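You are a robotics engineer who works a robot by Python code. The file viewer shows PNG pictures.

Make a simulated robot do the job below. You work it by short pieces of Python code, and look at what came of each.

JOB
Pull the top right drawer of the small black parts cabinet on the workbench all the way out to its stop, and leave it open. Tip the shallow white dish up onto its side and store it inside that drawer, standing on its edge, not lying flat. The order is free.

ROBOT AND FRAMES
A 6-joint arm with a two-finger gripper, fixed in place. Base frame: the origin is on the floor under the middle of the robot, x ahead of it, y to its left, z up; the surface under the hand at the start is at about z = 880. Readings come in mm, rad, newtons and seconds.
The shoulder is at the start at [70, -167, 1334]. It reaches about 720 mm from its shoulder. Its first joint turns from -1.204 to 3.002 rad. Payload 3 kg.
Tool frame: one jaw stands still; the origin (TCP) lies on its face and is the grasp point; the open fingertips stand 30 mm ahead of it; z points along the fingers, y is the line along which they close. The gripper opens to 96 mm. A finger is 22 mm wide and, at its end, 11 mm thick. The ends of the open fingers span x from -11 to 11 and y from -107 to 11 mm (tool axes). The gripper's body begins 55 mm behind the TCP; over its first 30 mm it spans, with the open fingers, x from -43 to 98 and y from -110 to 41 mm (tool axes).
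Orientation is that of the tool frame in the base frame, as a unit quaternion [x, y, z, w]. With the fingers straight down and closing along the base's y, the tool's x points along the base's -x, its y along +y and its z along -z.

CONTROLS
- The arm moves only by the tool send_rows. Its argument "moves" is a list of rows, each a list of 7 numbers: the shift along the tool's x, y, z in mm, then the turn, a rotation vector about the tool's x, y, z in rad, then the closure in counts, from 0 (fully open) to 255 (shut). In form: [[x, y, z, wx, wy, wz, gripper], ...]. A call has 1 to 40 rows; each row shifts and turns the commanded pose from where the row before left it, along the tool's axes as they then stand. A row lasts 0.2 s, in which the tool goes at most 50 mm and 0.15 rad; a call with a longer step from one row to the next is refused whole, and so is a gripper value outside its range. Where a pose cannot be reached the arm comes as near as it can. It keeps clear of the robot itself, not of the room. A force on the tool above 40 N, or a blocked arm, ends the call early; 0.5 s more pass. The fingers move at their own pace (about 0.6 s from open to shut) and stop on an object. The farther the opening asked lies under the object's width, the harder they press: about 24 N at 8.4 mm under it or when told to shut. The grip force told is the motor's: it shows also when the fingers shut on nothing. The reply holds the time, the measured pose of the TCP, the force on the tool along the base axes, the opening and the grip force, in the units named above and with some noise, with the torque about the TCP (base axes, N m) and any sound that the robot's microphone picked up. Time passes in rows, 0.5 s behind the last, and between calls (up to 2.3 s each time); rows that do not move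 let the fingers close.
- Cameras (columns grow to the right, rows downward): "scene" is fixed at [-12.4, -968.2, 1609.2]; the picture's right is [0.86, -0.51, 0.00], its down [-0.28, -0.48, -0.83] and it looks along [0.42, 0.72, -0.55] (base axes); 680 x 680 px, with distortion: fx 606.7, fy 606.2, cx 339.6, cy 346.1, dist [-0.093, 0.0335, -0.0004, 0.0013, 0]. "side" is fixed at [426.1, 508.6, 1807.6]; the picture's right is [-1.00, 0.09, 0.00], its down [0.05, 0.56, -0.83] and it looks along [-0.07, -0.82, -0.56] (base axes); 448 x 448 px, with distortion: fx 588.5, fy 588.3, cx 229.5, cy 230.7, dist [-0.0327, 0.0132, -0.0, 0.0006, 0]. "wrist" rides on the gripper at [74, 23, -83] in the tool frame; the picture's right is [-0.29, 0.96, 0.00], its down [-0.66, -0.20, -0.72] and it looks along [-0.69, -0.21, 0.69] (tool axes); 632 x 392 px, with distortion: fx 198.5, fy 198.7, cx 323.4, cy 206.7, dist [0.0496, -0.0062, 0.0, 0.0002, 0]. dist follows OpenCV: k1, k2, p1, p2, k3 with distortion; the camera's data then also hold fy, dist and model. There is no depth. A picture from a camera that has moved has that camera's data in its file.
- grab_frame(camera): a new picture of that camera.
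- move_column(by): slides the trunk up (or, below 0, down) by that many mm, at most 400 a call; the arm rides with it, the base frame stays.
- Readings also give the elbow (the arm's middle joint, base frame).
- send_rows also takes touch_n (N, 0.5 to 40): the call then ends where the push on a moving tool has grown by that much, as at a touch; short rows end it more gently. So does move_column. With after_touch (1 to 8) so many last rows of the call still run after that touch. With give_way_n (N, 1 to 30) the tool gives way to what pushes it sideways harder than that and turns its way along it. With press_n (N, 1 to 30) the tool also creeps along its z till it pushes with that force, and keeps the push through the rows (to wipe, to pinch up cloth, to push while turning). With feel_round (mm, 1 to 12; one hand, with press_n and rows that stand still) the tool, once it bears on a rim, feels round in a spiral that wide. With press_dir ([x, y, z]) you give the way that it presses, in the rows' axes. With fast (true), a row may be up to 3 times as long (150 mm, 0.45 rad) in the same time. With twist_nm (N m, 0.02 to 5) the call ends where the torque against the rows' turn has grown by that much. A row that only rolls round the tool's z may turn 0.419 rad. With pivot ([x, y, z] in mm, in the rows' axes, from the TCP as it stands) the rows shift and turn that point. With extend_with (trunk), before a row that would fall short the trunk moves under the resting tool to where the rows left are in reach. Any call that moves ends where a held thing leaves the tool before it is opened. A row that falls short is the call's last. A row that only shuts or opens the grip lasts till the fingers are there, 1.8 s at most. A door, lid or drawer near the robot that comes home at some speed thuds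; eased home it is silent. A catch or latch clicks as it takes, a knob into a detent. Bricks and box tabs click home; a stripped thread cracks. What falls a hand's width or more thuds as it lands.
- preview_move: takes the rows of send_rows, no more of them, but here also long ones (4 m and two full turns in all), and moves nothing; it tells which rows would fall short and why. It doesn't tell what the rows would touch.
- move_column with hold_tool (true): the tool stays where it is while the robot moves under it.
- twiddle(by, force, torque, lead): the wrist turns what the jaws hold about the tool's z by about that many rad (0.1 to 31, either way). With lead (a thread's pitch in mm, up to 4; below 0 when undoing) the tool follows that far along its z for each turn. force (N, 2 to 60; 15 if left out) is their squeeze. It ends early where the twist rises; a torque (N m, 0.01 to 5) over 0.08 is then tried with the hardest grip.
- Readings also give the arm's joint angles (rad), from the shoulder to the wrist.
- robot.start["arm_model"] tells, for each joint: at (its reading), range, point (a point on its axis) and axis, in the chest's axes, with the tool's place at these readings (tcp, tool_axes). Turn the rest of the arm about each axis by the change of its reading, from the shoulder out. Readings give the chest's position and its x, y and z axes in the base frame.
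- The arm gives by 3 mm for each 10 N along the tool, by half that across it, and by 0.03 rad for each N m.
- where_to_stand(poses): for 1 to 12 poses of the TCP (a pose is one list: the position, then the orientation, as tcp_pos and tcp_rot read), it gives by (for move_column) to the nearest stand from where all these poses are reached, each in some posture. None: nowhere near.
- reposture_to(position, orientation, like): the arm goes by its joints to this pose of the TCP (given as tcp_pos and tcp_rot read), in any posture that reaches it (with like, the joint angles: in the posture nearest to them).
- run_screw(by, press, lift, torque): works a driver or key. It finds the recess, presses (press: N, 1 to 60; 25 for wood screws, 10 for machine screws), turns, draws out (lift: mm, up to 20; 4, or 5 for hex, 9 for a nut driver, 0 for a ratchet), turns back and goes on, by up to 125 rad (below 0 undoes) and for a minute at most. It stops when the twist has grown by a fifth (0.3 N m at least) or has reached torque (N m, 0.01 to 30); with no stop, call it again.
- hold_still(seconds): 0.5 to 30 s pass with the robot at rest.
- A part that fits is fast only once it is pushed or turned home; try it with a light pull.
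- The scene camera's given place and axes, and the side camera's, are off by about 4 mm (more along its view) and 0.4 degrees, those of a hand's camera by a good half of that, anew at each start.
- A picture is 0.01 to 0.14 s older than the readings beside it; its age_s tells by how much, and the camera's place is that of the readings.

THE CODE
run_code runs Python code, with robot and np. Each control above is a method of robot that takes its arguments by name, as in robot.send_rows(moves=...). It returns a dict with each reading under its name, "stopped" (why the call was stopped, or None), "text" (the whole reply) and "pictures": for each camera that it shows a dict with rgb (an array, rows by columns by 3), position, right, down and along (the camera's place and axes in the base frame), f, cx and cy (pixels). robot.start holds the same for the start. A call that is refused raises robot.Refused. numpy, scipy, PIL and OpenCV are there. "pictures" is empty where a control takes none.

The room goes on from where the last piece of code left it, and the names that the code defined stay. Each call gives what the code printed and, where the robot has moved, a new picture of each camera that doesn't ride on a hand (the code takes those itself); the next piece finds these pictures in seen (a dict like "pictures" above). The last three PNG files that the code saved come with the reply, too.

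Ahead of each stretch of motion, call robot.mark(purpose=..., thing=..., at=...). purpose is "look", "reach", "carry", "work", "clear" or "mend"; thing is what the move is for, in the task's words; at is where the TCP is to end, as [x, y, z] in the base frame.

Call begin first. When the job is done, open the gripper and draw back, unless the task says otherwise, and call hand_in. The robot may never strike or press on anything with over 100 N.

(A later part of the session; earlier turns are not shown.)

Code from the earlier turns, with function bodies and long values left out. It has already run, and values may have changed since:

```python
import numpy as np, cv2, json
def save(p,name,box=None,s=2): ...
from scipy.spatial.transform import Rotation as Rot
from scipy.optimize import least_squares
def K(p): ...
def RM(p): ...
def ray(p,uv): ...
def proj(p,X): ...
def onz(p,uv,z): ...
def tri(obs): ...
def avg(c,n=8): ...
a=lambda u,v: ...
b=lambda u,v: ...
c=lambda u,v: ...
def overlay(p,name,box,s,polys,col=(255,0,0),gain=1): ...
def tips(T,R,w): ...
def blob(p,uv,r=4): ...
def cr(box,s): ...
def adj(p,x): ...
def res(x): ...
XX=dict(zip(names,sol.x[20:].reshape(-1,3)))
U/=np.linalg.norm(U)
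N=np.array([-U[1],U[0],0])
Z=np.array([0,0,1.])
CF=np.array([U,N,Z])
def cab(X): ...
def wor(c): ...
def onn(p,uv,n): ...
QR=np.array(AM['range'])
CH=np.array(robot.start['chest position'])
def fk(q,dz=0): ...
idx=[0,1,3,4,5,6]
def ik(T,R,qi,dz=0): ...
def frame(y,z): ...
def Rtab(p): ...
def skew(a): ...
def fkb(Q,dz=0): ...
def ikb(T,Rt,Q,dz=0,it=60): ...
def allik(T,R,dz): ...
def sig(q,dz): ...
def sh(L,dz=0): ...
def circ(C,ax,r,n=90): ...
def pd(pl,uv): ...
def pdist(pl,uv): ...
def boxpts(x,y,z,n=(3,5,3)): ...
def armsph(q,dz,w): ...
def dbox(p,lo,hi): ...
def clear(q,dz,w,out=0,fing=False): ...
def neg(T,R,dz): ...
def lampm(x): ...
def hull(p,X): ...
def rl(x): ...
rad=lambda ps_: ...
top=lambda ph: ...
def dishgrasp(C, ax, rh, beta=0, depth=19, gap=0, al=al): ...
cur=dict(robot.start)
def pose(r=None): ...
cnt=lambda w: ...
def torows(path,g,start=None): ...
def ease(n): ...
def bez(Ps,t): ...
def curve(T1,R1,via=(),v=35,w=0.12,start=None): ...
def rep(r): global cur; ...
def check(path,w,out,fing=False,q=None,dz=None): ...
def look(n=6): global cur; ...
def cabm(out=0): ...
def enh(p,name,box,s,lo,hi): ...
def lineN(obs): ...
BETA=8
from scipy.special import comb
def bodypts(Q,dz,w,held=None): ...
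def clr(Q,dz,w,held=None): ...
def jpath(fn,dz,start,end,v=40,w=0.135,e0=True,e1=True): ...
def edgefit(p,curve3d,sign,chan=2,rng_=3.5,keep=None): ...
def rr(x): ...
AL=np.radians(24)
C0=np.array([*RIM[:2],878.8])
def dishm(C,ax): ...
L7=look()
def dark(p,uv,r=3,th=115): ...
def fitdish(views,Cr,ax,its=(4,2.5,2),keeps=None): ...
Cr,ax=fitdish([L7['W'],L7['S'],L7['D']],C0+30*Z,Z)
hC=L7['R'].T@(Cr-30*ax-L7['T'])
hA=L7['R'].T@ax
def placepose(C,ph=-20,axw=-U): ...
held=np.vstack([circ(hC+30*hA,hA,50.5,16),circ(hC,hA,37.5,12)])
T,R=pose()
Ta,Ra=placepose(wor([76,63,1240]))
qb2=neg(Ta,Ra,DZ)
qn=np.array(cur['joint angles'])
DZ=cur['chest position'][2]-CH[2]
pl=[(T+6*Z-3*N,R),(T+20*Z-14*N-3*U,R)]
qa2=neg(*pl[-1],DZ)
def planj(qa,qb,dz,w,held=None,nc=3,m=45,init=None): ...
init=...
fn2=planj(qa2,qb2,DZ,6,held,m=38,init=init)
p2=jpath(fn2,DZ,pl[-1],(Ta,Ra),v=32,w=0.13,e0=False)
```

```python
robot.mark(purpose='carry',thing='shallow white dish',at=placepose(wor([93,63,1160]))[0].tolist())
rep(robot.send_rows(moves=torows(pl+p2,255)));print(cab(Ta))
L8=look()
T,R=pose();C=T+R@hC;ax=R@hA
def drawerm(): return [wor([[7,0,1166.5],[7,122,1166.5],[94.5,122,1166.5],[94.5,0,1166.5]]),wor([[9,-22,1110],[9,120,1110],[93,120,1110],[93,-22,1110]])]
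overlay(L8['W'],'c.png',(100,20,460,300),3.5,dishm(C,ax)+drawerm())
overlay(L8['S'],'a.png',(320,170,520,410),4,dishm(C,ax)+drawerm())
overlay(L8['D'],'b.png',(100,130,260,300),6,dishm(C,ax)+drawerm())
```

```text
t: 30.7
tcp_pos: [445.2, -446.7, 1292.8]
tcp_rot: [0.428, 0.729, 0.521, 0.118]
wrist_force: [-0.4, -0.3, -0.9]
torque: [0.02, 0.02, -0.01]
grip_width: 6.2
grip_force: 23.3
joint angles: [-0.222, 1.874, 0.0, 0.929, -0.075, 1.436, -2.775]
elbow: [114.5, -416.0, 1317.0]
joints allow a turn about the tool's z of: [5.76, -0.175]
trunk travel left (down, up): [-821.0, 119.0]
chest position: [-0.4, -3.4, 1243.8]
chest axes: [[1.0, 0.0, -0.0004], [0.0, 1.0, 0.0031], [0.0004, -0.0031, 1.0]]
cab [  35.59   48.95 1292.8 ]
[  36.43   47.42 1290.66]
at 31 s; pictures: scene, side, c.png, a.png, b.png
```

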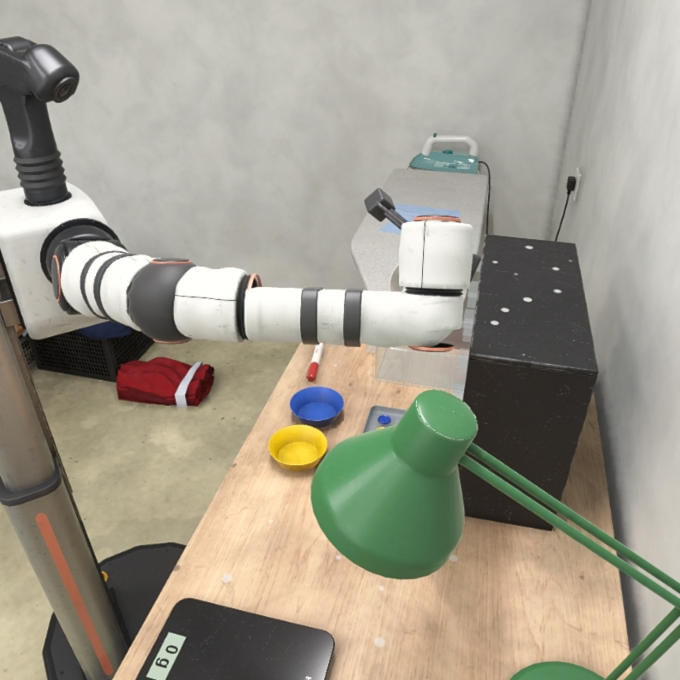

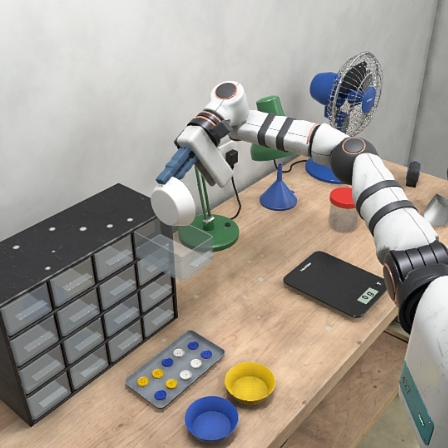

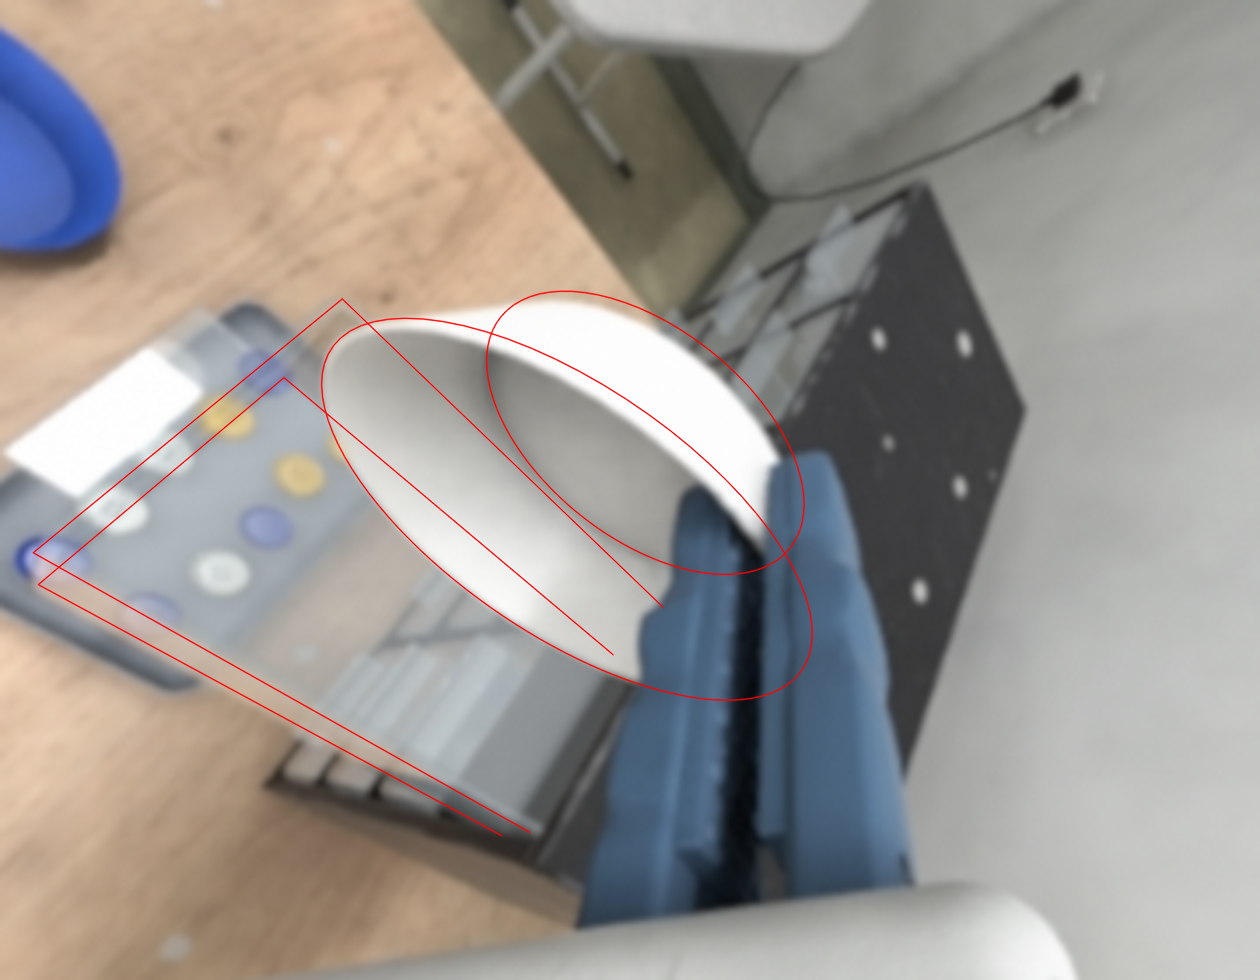

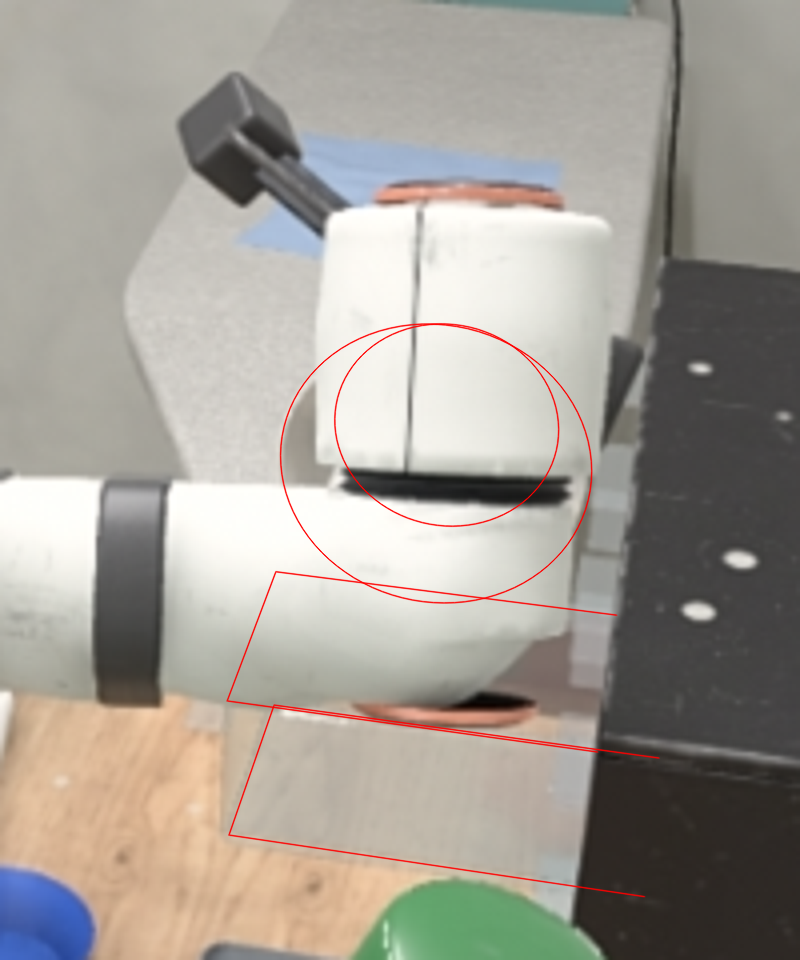

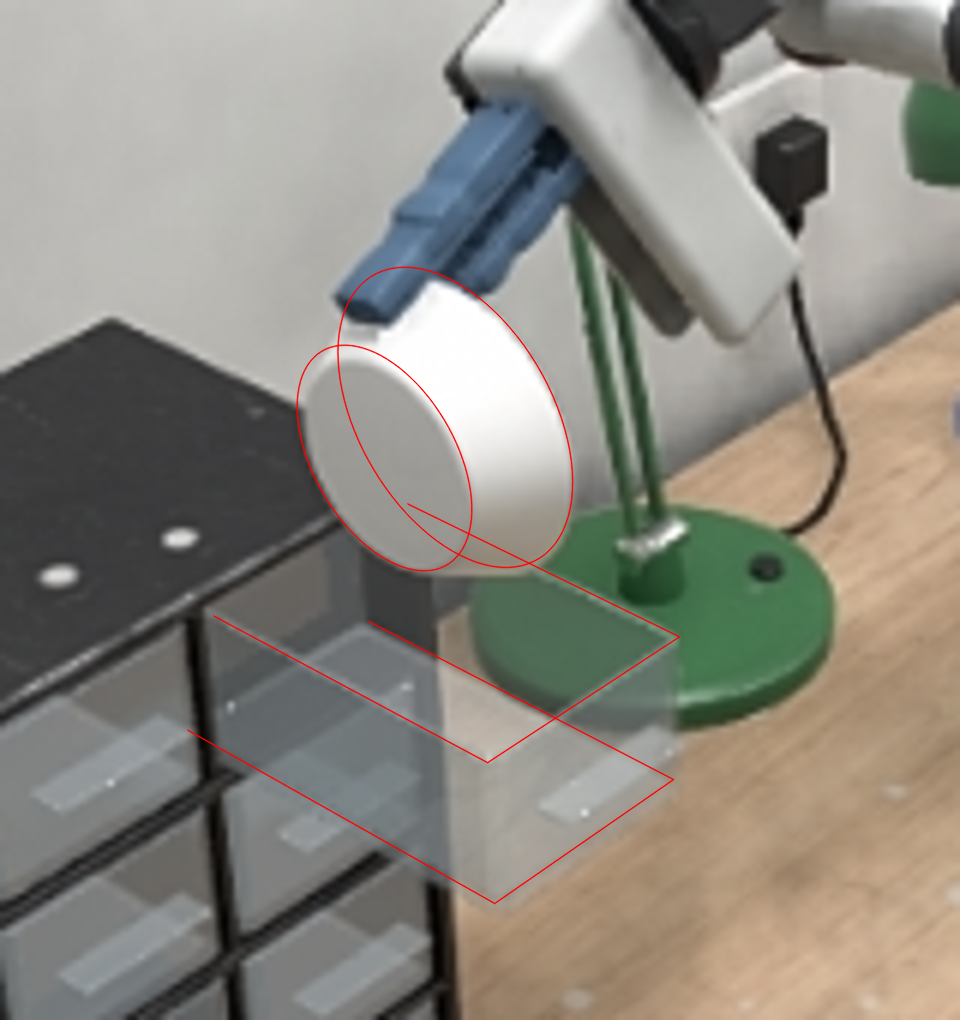

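```python
save(L8['W'],'c.png',(180,90,340,230),8)
save(L8['D'],'b.png',(135,160,210,240),13)
save(L7['W'],'a.png',(180,90,340,230),8)
```

```text
at 31 s; pictures: c.png, b.png, a.png
```

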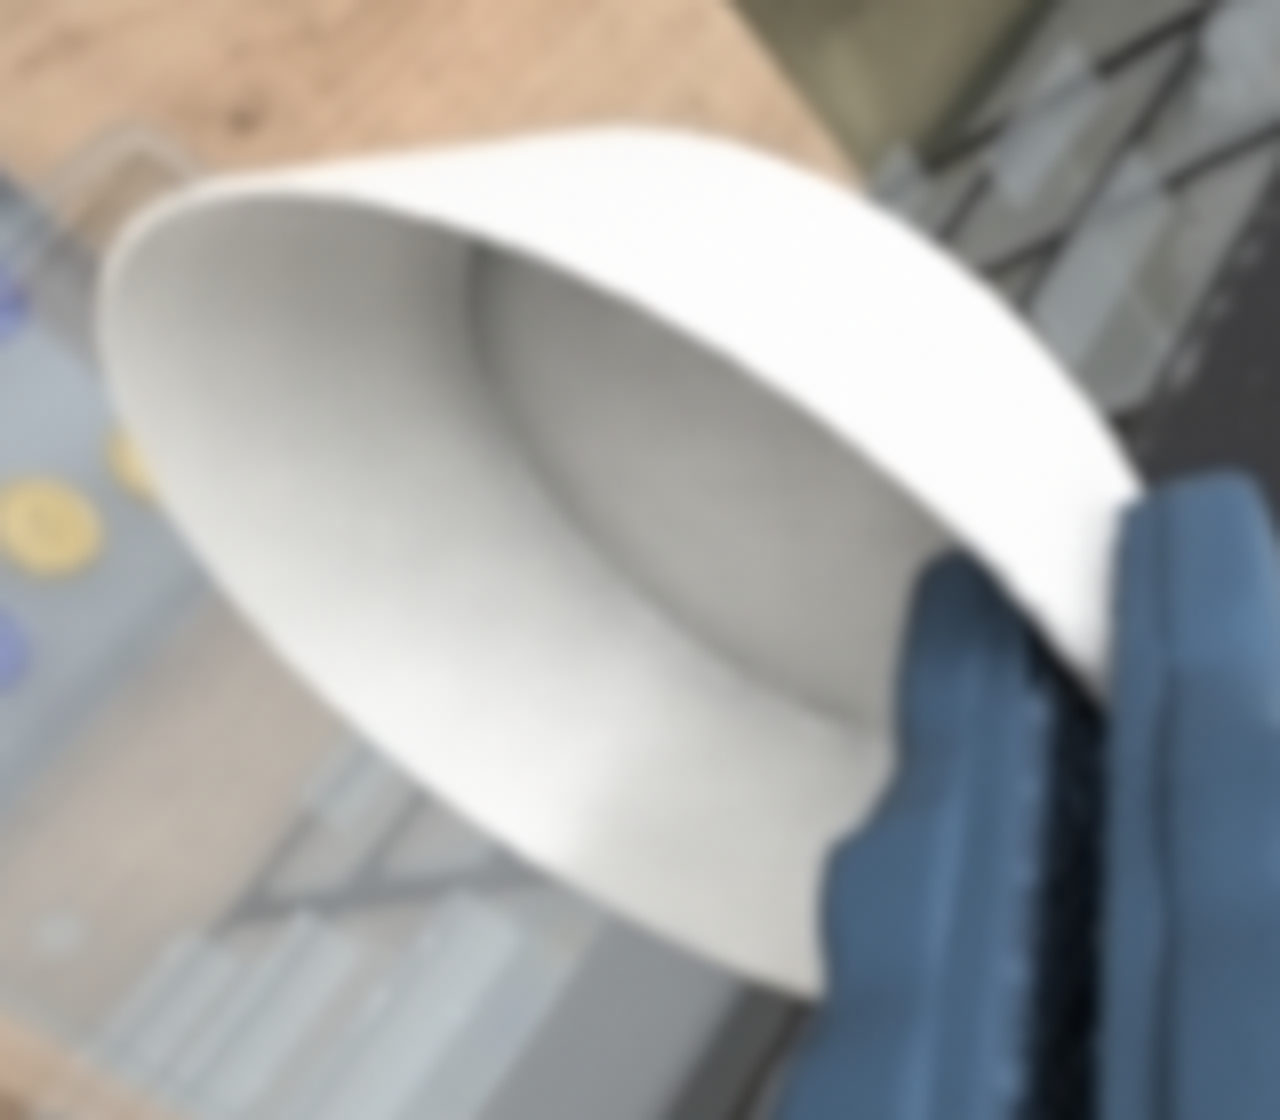

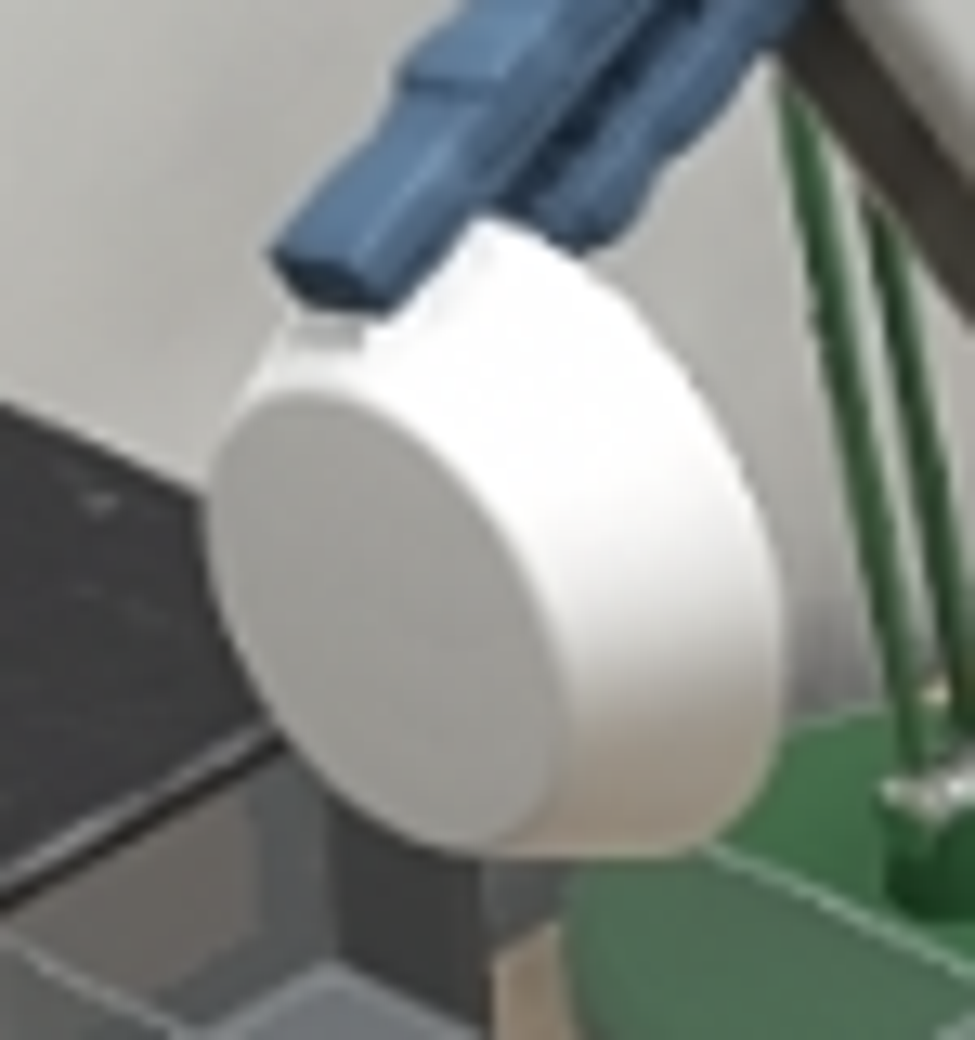

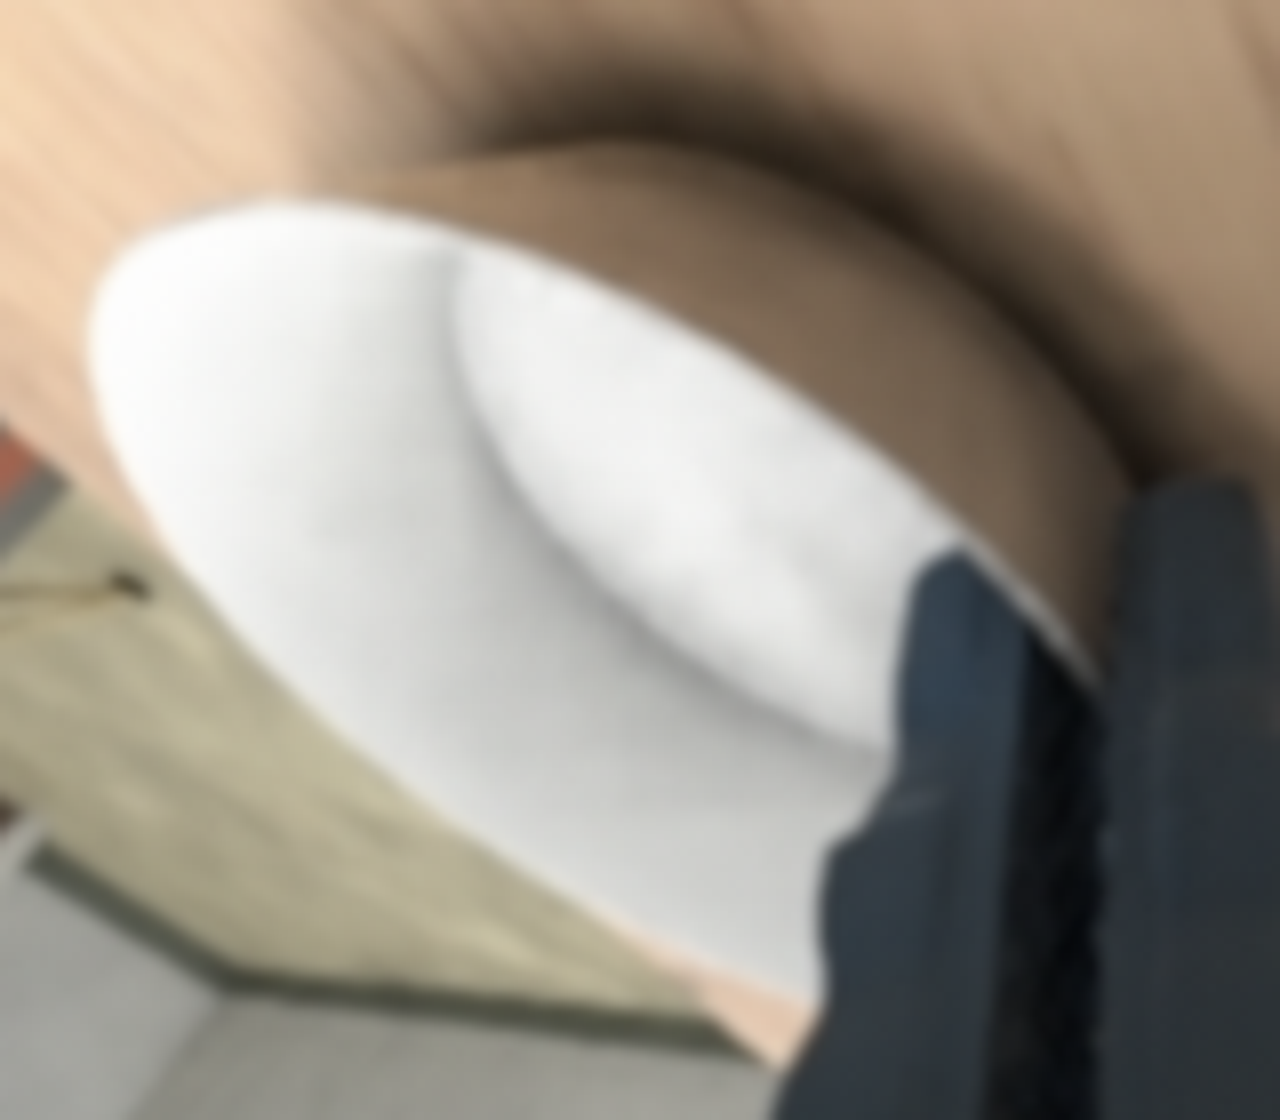

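```python
w8=cr((180,90),8);d8=cr((135,160),13)
obs=[('W','r',w8(*q)) for q in [(200,184),(135,222),(100,320),(125,430),(200,565),(330,710),(470,823),(620,915),(780,988)]]+\
 [('W','i',w8(*q)) for q in [(300,197),(470,240),(640,312),(800,410),(930,515),(1050,635)]]+\
 [('W','b',w8(*q)) for q in [(640,126),(750,146),(870,203),(990,293),(1080,395),(1130,470)]]+\
 [('D','r',d8(*q)) for q in [(520,228),(620,300),(700,400),(760,530),(785,650),(775,760),(735,825)]]+\
 [('D','b',d8(*q)) for q in [(205,530),(235,660),(310,775),(400,840),(480,855),(310,385),(420,425),(520,545),(570,690)]]
def fitman(Lk,obs,C,ax,off=1.0):
    def rr(x):
        a_=Rot.from_rotvec(x[3:6]*1e-2).apply(ax);cc=dict(r=circ(x[:3]+x[8]*a_,a_,50.3),i=circ(x[:3]+(x[8]+.5)*a_,a_,48.8),b=circ(x[:3],a_,x[9]))
        return np.r_[[pdist(proj(Lk[k_],cc[t_])+(x[6:8] if k_=='D' else 0),uv)/0.4 for k_,t_,uv in obs],x[3:6]@ax,x[6:8]/off,(x[8]-29.5)/0.7,(x[9]-37.3)/0.7]
    s=least_squares(rr,np.r_[C,0,0,0,0,0,29.5,37.3],loss='soft_l1');print('rms',np.std(s.fun),s.x[6:])
    return s.x[:3],Rot.from_rotvec(s.x[3:6]*1e-2).apply(ax)
for o_ in [[o for o in obs if o[0]=='W'],obs]:
    C8,a8=fitman(L8,o_,C,ax);print(cab(C8),np.degrees(CF@a8))
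print('was',cab(C),np.degrees(CF@ax))
e8=cr((100,20),3.5)
print('cab top spots',[cab(onz(L8['W'],blob(L8['W'],e8(*q),6),1179))-cab(XX[n]) for q,n in [((920,590),'s1'),((960,487),'s2')]])
for n in ['s1','s2','s3','s4','s5','s6']: print(n,(proj(L8['W'],XX[n])[0]-[100,20]+.5)*3.5)
overlay(L8['W'],'c.png',(60,40,400,300),4,dishm(C8,a8)+drawerm()+[wor([[0,0,879],[0,0,1100],[0,0,1179],[50,0,1179],[100,0,1179],[200,0,1179],[394,0,1179]])])
enh(L8['W'],'b.png',(60,40,400,300),4,70,210)
```

```text
rms 0.6697708951340245 [ 0.   -0.   29.24 37.23]
[  75.74   63.46 1237.21] [-57.29   0.69   0.14]
rms 0.6958814106989826 [ 0.84 -0.62 29.22 37.  ]
[  75.37   63.55 1237.99] [-57.29   0.6   -0.05]
was [  74.93   63.97 1241.79] [-57.3   -0.05   0.24]
cab top spots [array([117.48, -89.57,   0.05]), array([156.39, -77.5 ,   0.04])]
s1 [719.93 677.32]
s2 [780.81 614.99]
s3 [852.25 590.87]
s4 [919.98 590.21]
s5 [959.89 484.96]
s6 [878.21 337.47]
at 31 s; pictures: c.png, b.png
```

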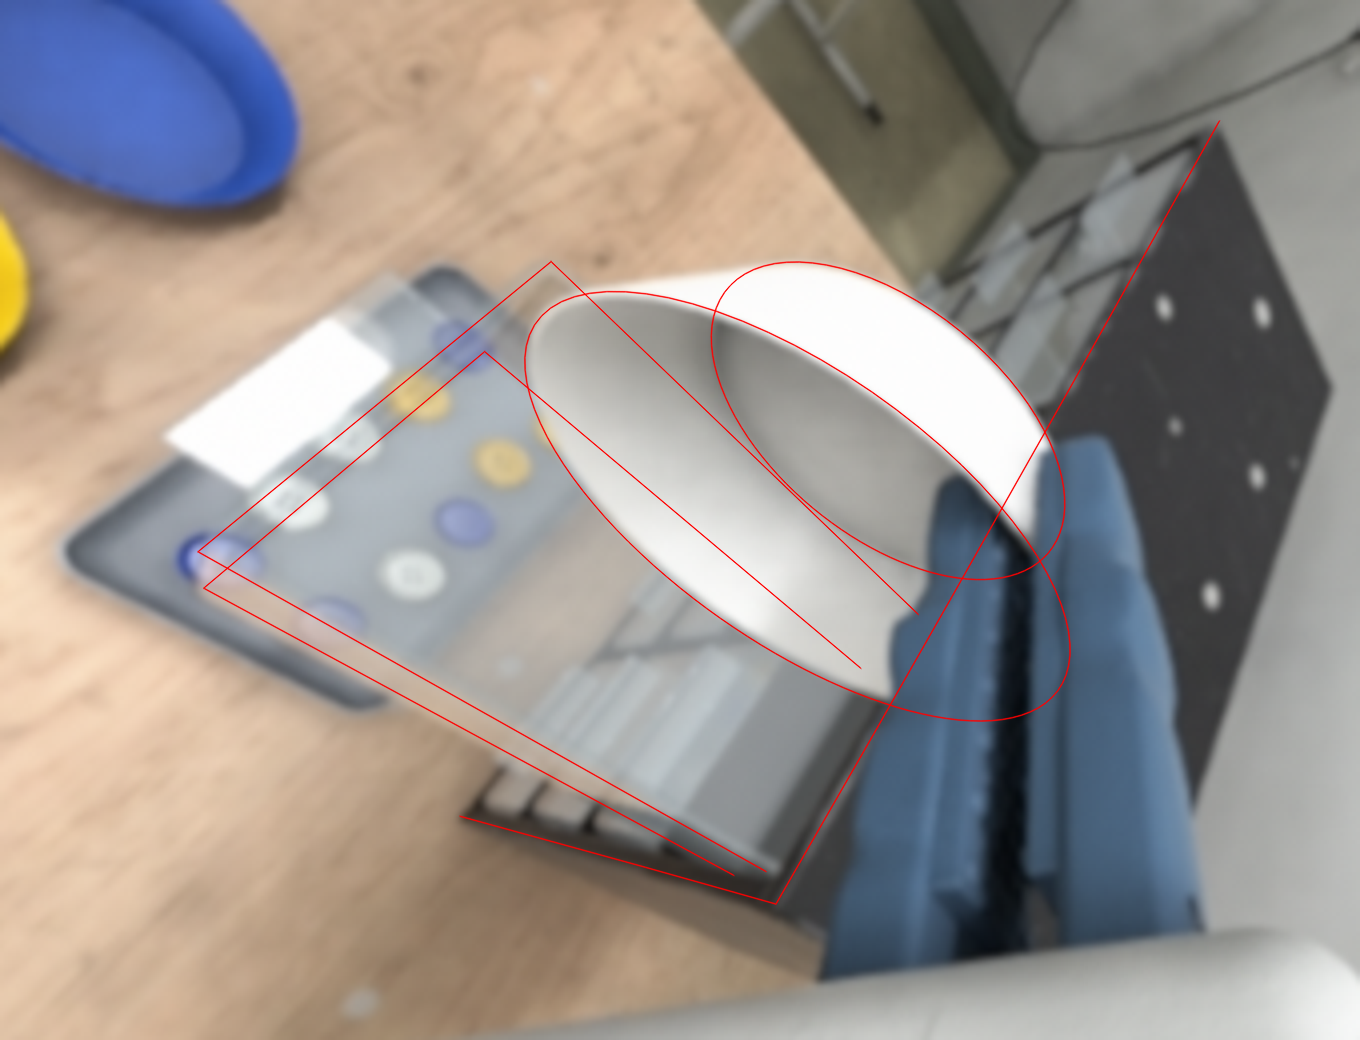

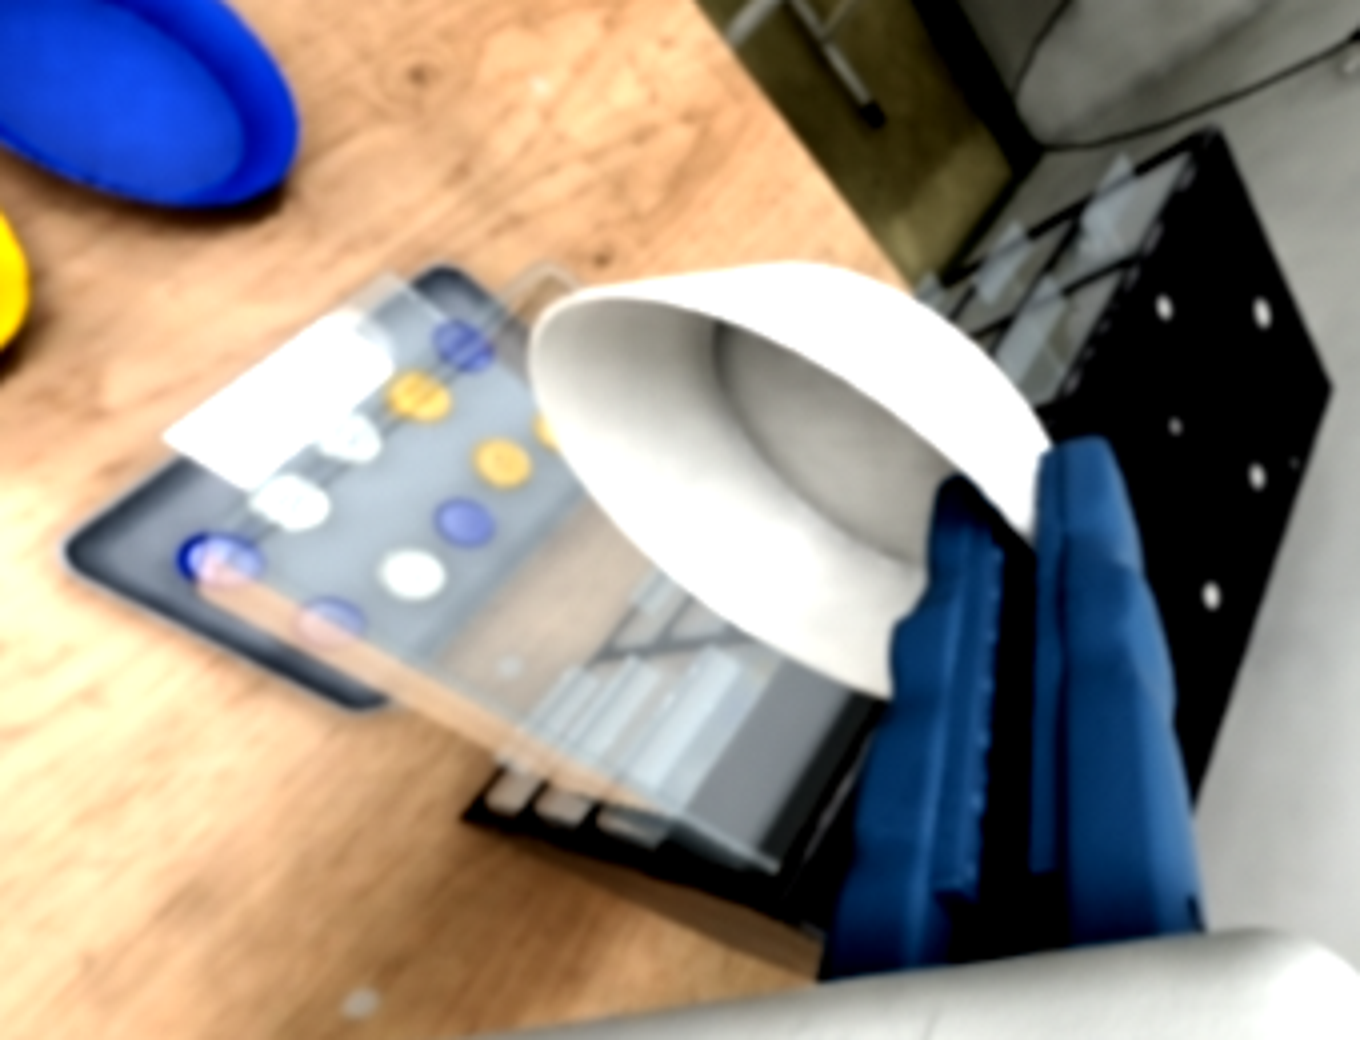

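```python
T,R=pose();hC=R.T@(C8-T);hA=R.T@a8
Tb,Rb=placepose(wor([86,63,1167]))
path=curve(Tb,Rb,via=[Tb+30*Z-5*U],v=16)
check(path,6,124,True)
print(robot.preview_move(moves=torows(path,255))['text'])
rep(robot.send_rows(moves=torows(path,255)))
def dishnow():
    T,R=pose();C=T+R@hC;ax=R@hA;print('dish',cab(C),np.degrees(CF@ax),'F',CF@cur['wrist_force'],'M',CF@cur['torque']);return C,ax
C,ax=dishnow()
if not cur['stopped']:
    T,R=pose()
    rep(robot.send_rows(moves=torows([(T+d*U,R) for d in np.arange(1,11,1.)],255),touch_n=1.5));C,ax=dishnow()
L9=look()
overlay(L9['W'],'c.png',(60,40,400,300),4,dishm(C,ax)+drawerm())
overlay(L9['D'],'b.png',(110,170,240,300),8,dishm(C,ax)+drawerm())
```

```text
-0.26 1.88 0.91 -0.05 1.44 -2.80 e0.0 s-0.17 {'cab': (87, 'body'), 'drawer': (79, 'body'), 'lamp': (61, 'wrist'), 'bench': (330, 'upper')}
-0.26 1.86 0.93 -0.06 1.43 -2.81 e0.0 s-0.16 {'cab': (79, 'finger'), 'drawer': (73, 'body'), 'lamp': (58, 'wrist'), 'bench': (320, 'body')}
-0.27 1.83 0.96 -0.08 1.40 -2.83 e0.0 s-0.16 {'cab': (67, 'finger'), 'drawer': (60, 'finger'), 'lamp': (51, 'wrist'), 'bench': (305, 'body')}
-0.28 1.81 0.98 -0.08 1.38 -2.85 e0.0 s-0.15 {'cab': (57, 'finger'), 'drawer': (46, 'finger'), 'lamp': (46, 'wrist'), 'bench': (291, 'body')}
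-0.30 1.79 1.00 -0.08 1.35 -2.87 e0.0 s-0.15 {'cab': (47, 'body'), 'drawer': (33, 'finger'), 'lamp': (42, 'wrist'), 'bench': (278, 'body')}
-0.31 1.78 1.01 -0.08 1.34 -2.89 e0.0 s-0.15 {'cab': (39, 'body'), 'drawer': (24, 'finger'), 'lamp': (40, 'wrist'), 'bench': (269, 'body')}
-0.32 1.78 1.01 -0.08 1.34 -2.89 e0.0 s-0.15 {'cab': (36, 'body'), 'drawer': (20, 'finger'), 'lamp': (40, 'wrist'), 'bench': (265, 'body')}
every row is in reach
t: 33.2
tcp_pos: [452.7, -440.6, 1219.3]
tcp_rot: [0.426, 0.73, 0.523, 0.111]
wrist_force: [0.6, -0.1, -0.3]
torque: [-0.01, -0.05, -0.02]
grip_width: 6.2
grip_force: 23.5
joint angles: [-0.26, 1.742, 0.0, 1.04, -0.15, 1.321, -2.861]
elbow: [107.3, -424.8, 1280.5]
joints allow a turn about the tool's z of: [5.76, 0.0]
trunk travel left (down, up): [-821.0, 119.0]
chest position: [-0.6, -3.5, 1243.8]
chest axes: [[1.0, 0.0, -0.0003], [0.0, 1.0, 0.0031], [0.0003, -0.0031, 1.0]]
cab [  45.21   47.98 1219.3 ]
dish [  84.84   63.58 1164.66] [-57.3   -0.06  -0.07] F [ 0.35 -0.49 -0.3 ] M [-0.04 -0.03 -0.02]
t: 35.4
tcp_pos: [458.9, -435.0, 1219.8]
tcp_rot: [0.427, 0.729, 0.522, 0.112]
wrist_force: [0.1, -0.7, -0.9]
torque: [-0.02, 0.02, -0.02]
grip_width: 6.2
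grip_force: 23.0
joint angles: [-0.281, 1.761, 0.0, 1.063, -0.122, 1.293, -2.864]
elbow: [110.2, -424.1, 1286.4]
joints allow a turn about the tool's z of: [5.76, 0.0]
trunk travel left (down, up): [-821.0, 119.0]
chest position: [-0.7, -3.6, 1243.8]
chest axes: [[1.0, 0.0, -0.0002], [0.0, 1.0, 0.0032], [0.0002, -0.0032, 1.0]]
stopped in row 9: the force on the tool changed by as much as was asked; the commanded pose now lies on the row's line, as far along as the tool got
cab [  53.56   47.57 1219.8 ]
dish [  93.2    63.   1165.12] [-57.3    0.15  -0.02] F [-0.42 -0.57 -0.9 ] M [-0.    0.03 -0.02]
at 35 s; pictures: scene, side, c.png, b.png
```

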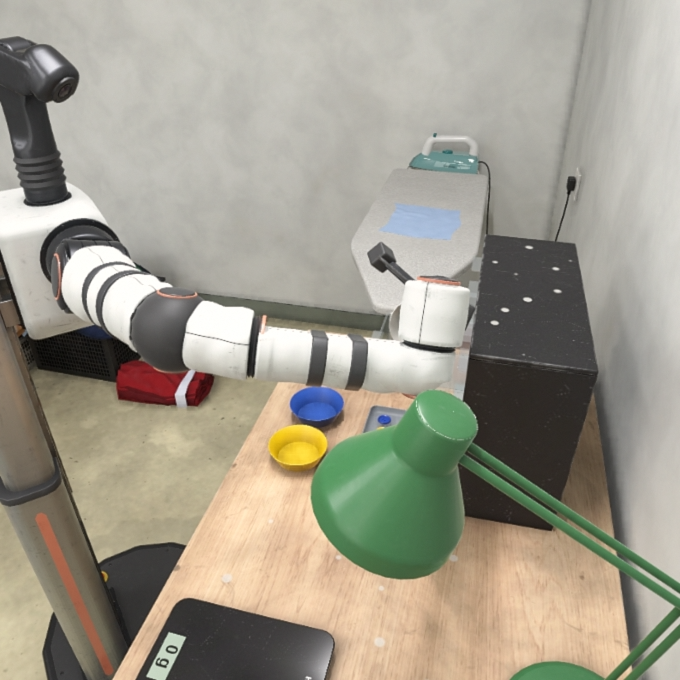

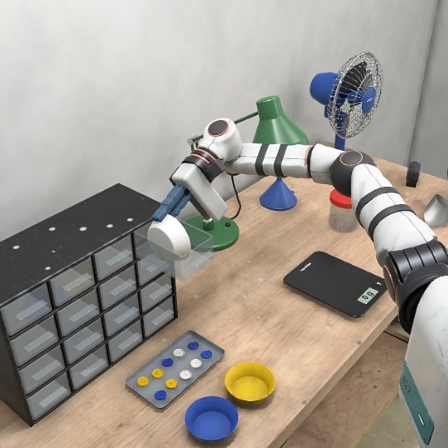

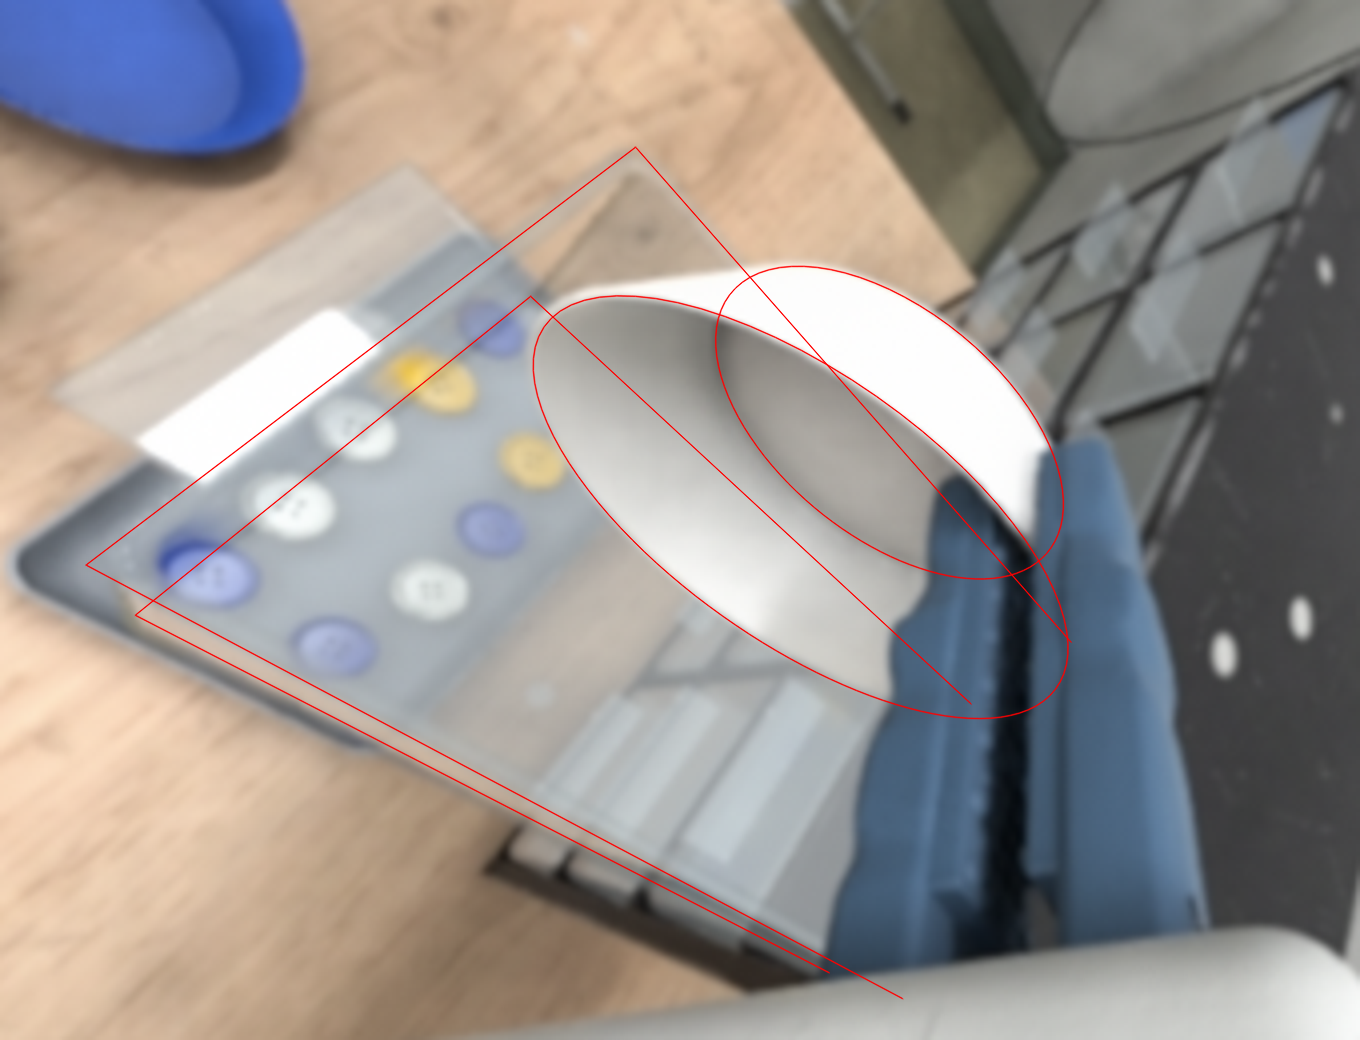

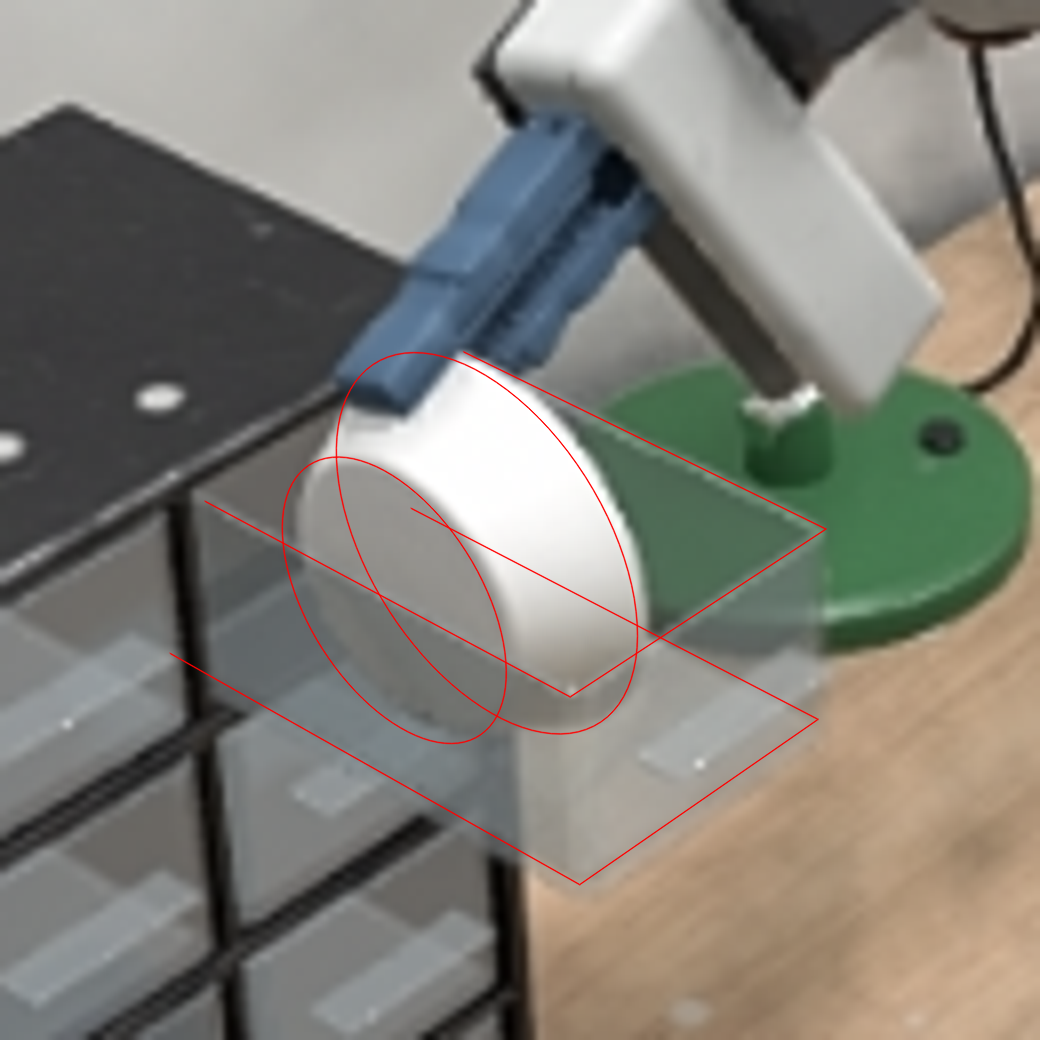

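```python
T,R=pose()
rep(robot.send_rows(moves=torows([(T-d*Z-0.3*U*min(d,2)/2,R) for d in np.arange(1,11,1.)],255),touch_n=2));C,ax=dishnow()
L10=look()
overlay(L10['W'],'c.png',(60,40,400,300),4,dishm(C,ax)+drawerm())
overlay(L10['D'],'b.png',(110,170,240,300),8,dishm(C,ax)+drawerm())
```

```text
t: 38.1
tcp_pos: [456.4, -434.5, 1210.4]
tcp_rot: [0.427, 0.73, 0.523, 0.111]
wrist_force: [0.4, -0.3, -0.3]
torque: [0.01, 0.01, -0.01]
grip_width: 6.2
grip_force: 23.7
joint angles: [-0.278, 1.737, 0.0, 1.072, -0.141, 1.283, -2.873]
elbow: [108.6, -424.8, 1279.2]
joints allow a turn about the tool's z of: [5.76, 0.0]
trunk travel left (down, up): [-821.0, 119.0]
chest position: [-0.4, -3.6, 1243.8]
chest axes: [[1.0, 0.0, -0.0004], [0.0, 1.0, 0.0033], [0.0004, -0.0033, 1.0]]
stopped in row 10: the force on the tool changed by as much as was asked; the commanded pose now lies on the row's line, as far along as the tool got
cab [  52.14   49.69 1210.4 ]
dish [  91.76   65.28 1155.75] [-57.3    0.03  -0.04] F [ 0.07 -0.49 -0.3 ] M [ 0.01  0.   -0.01]
at 38 s; pictures: scene, side, c.png, b.png
```

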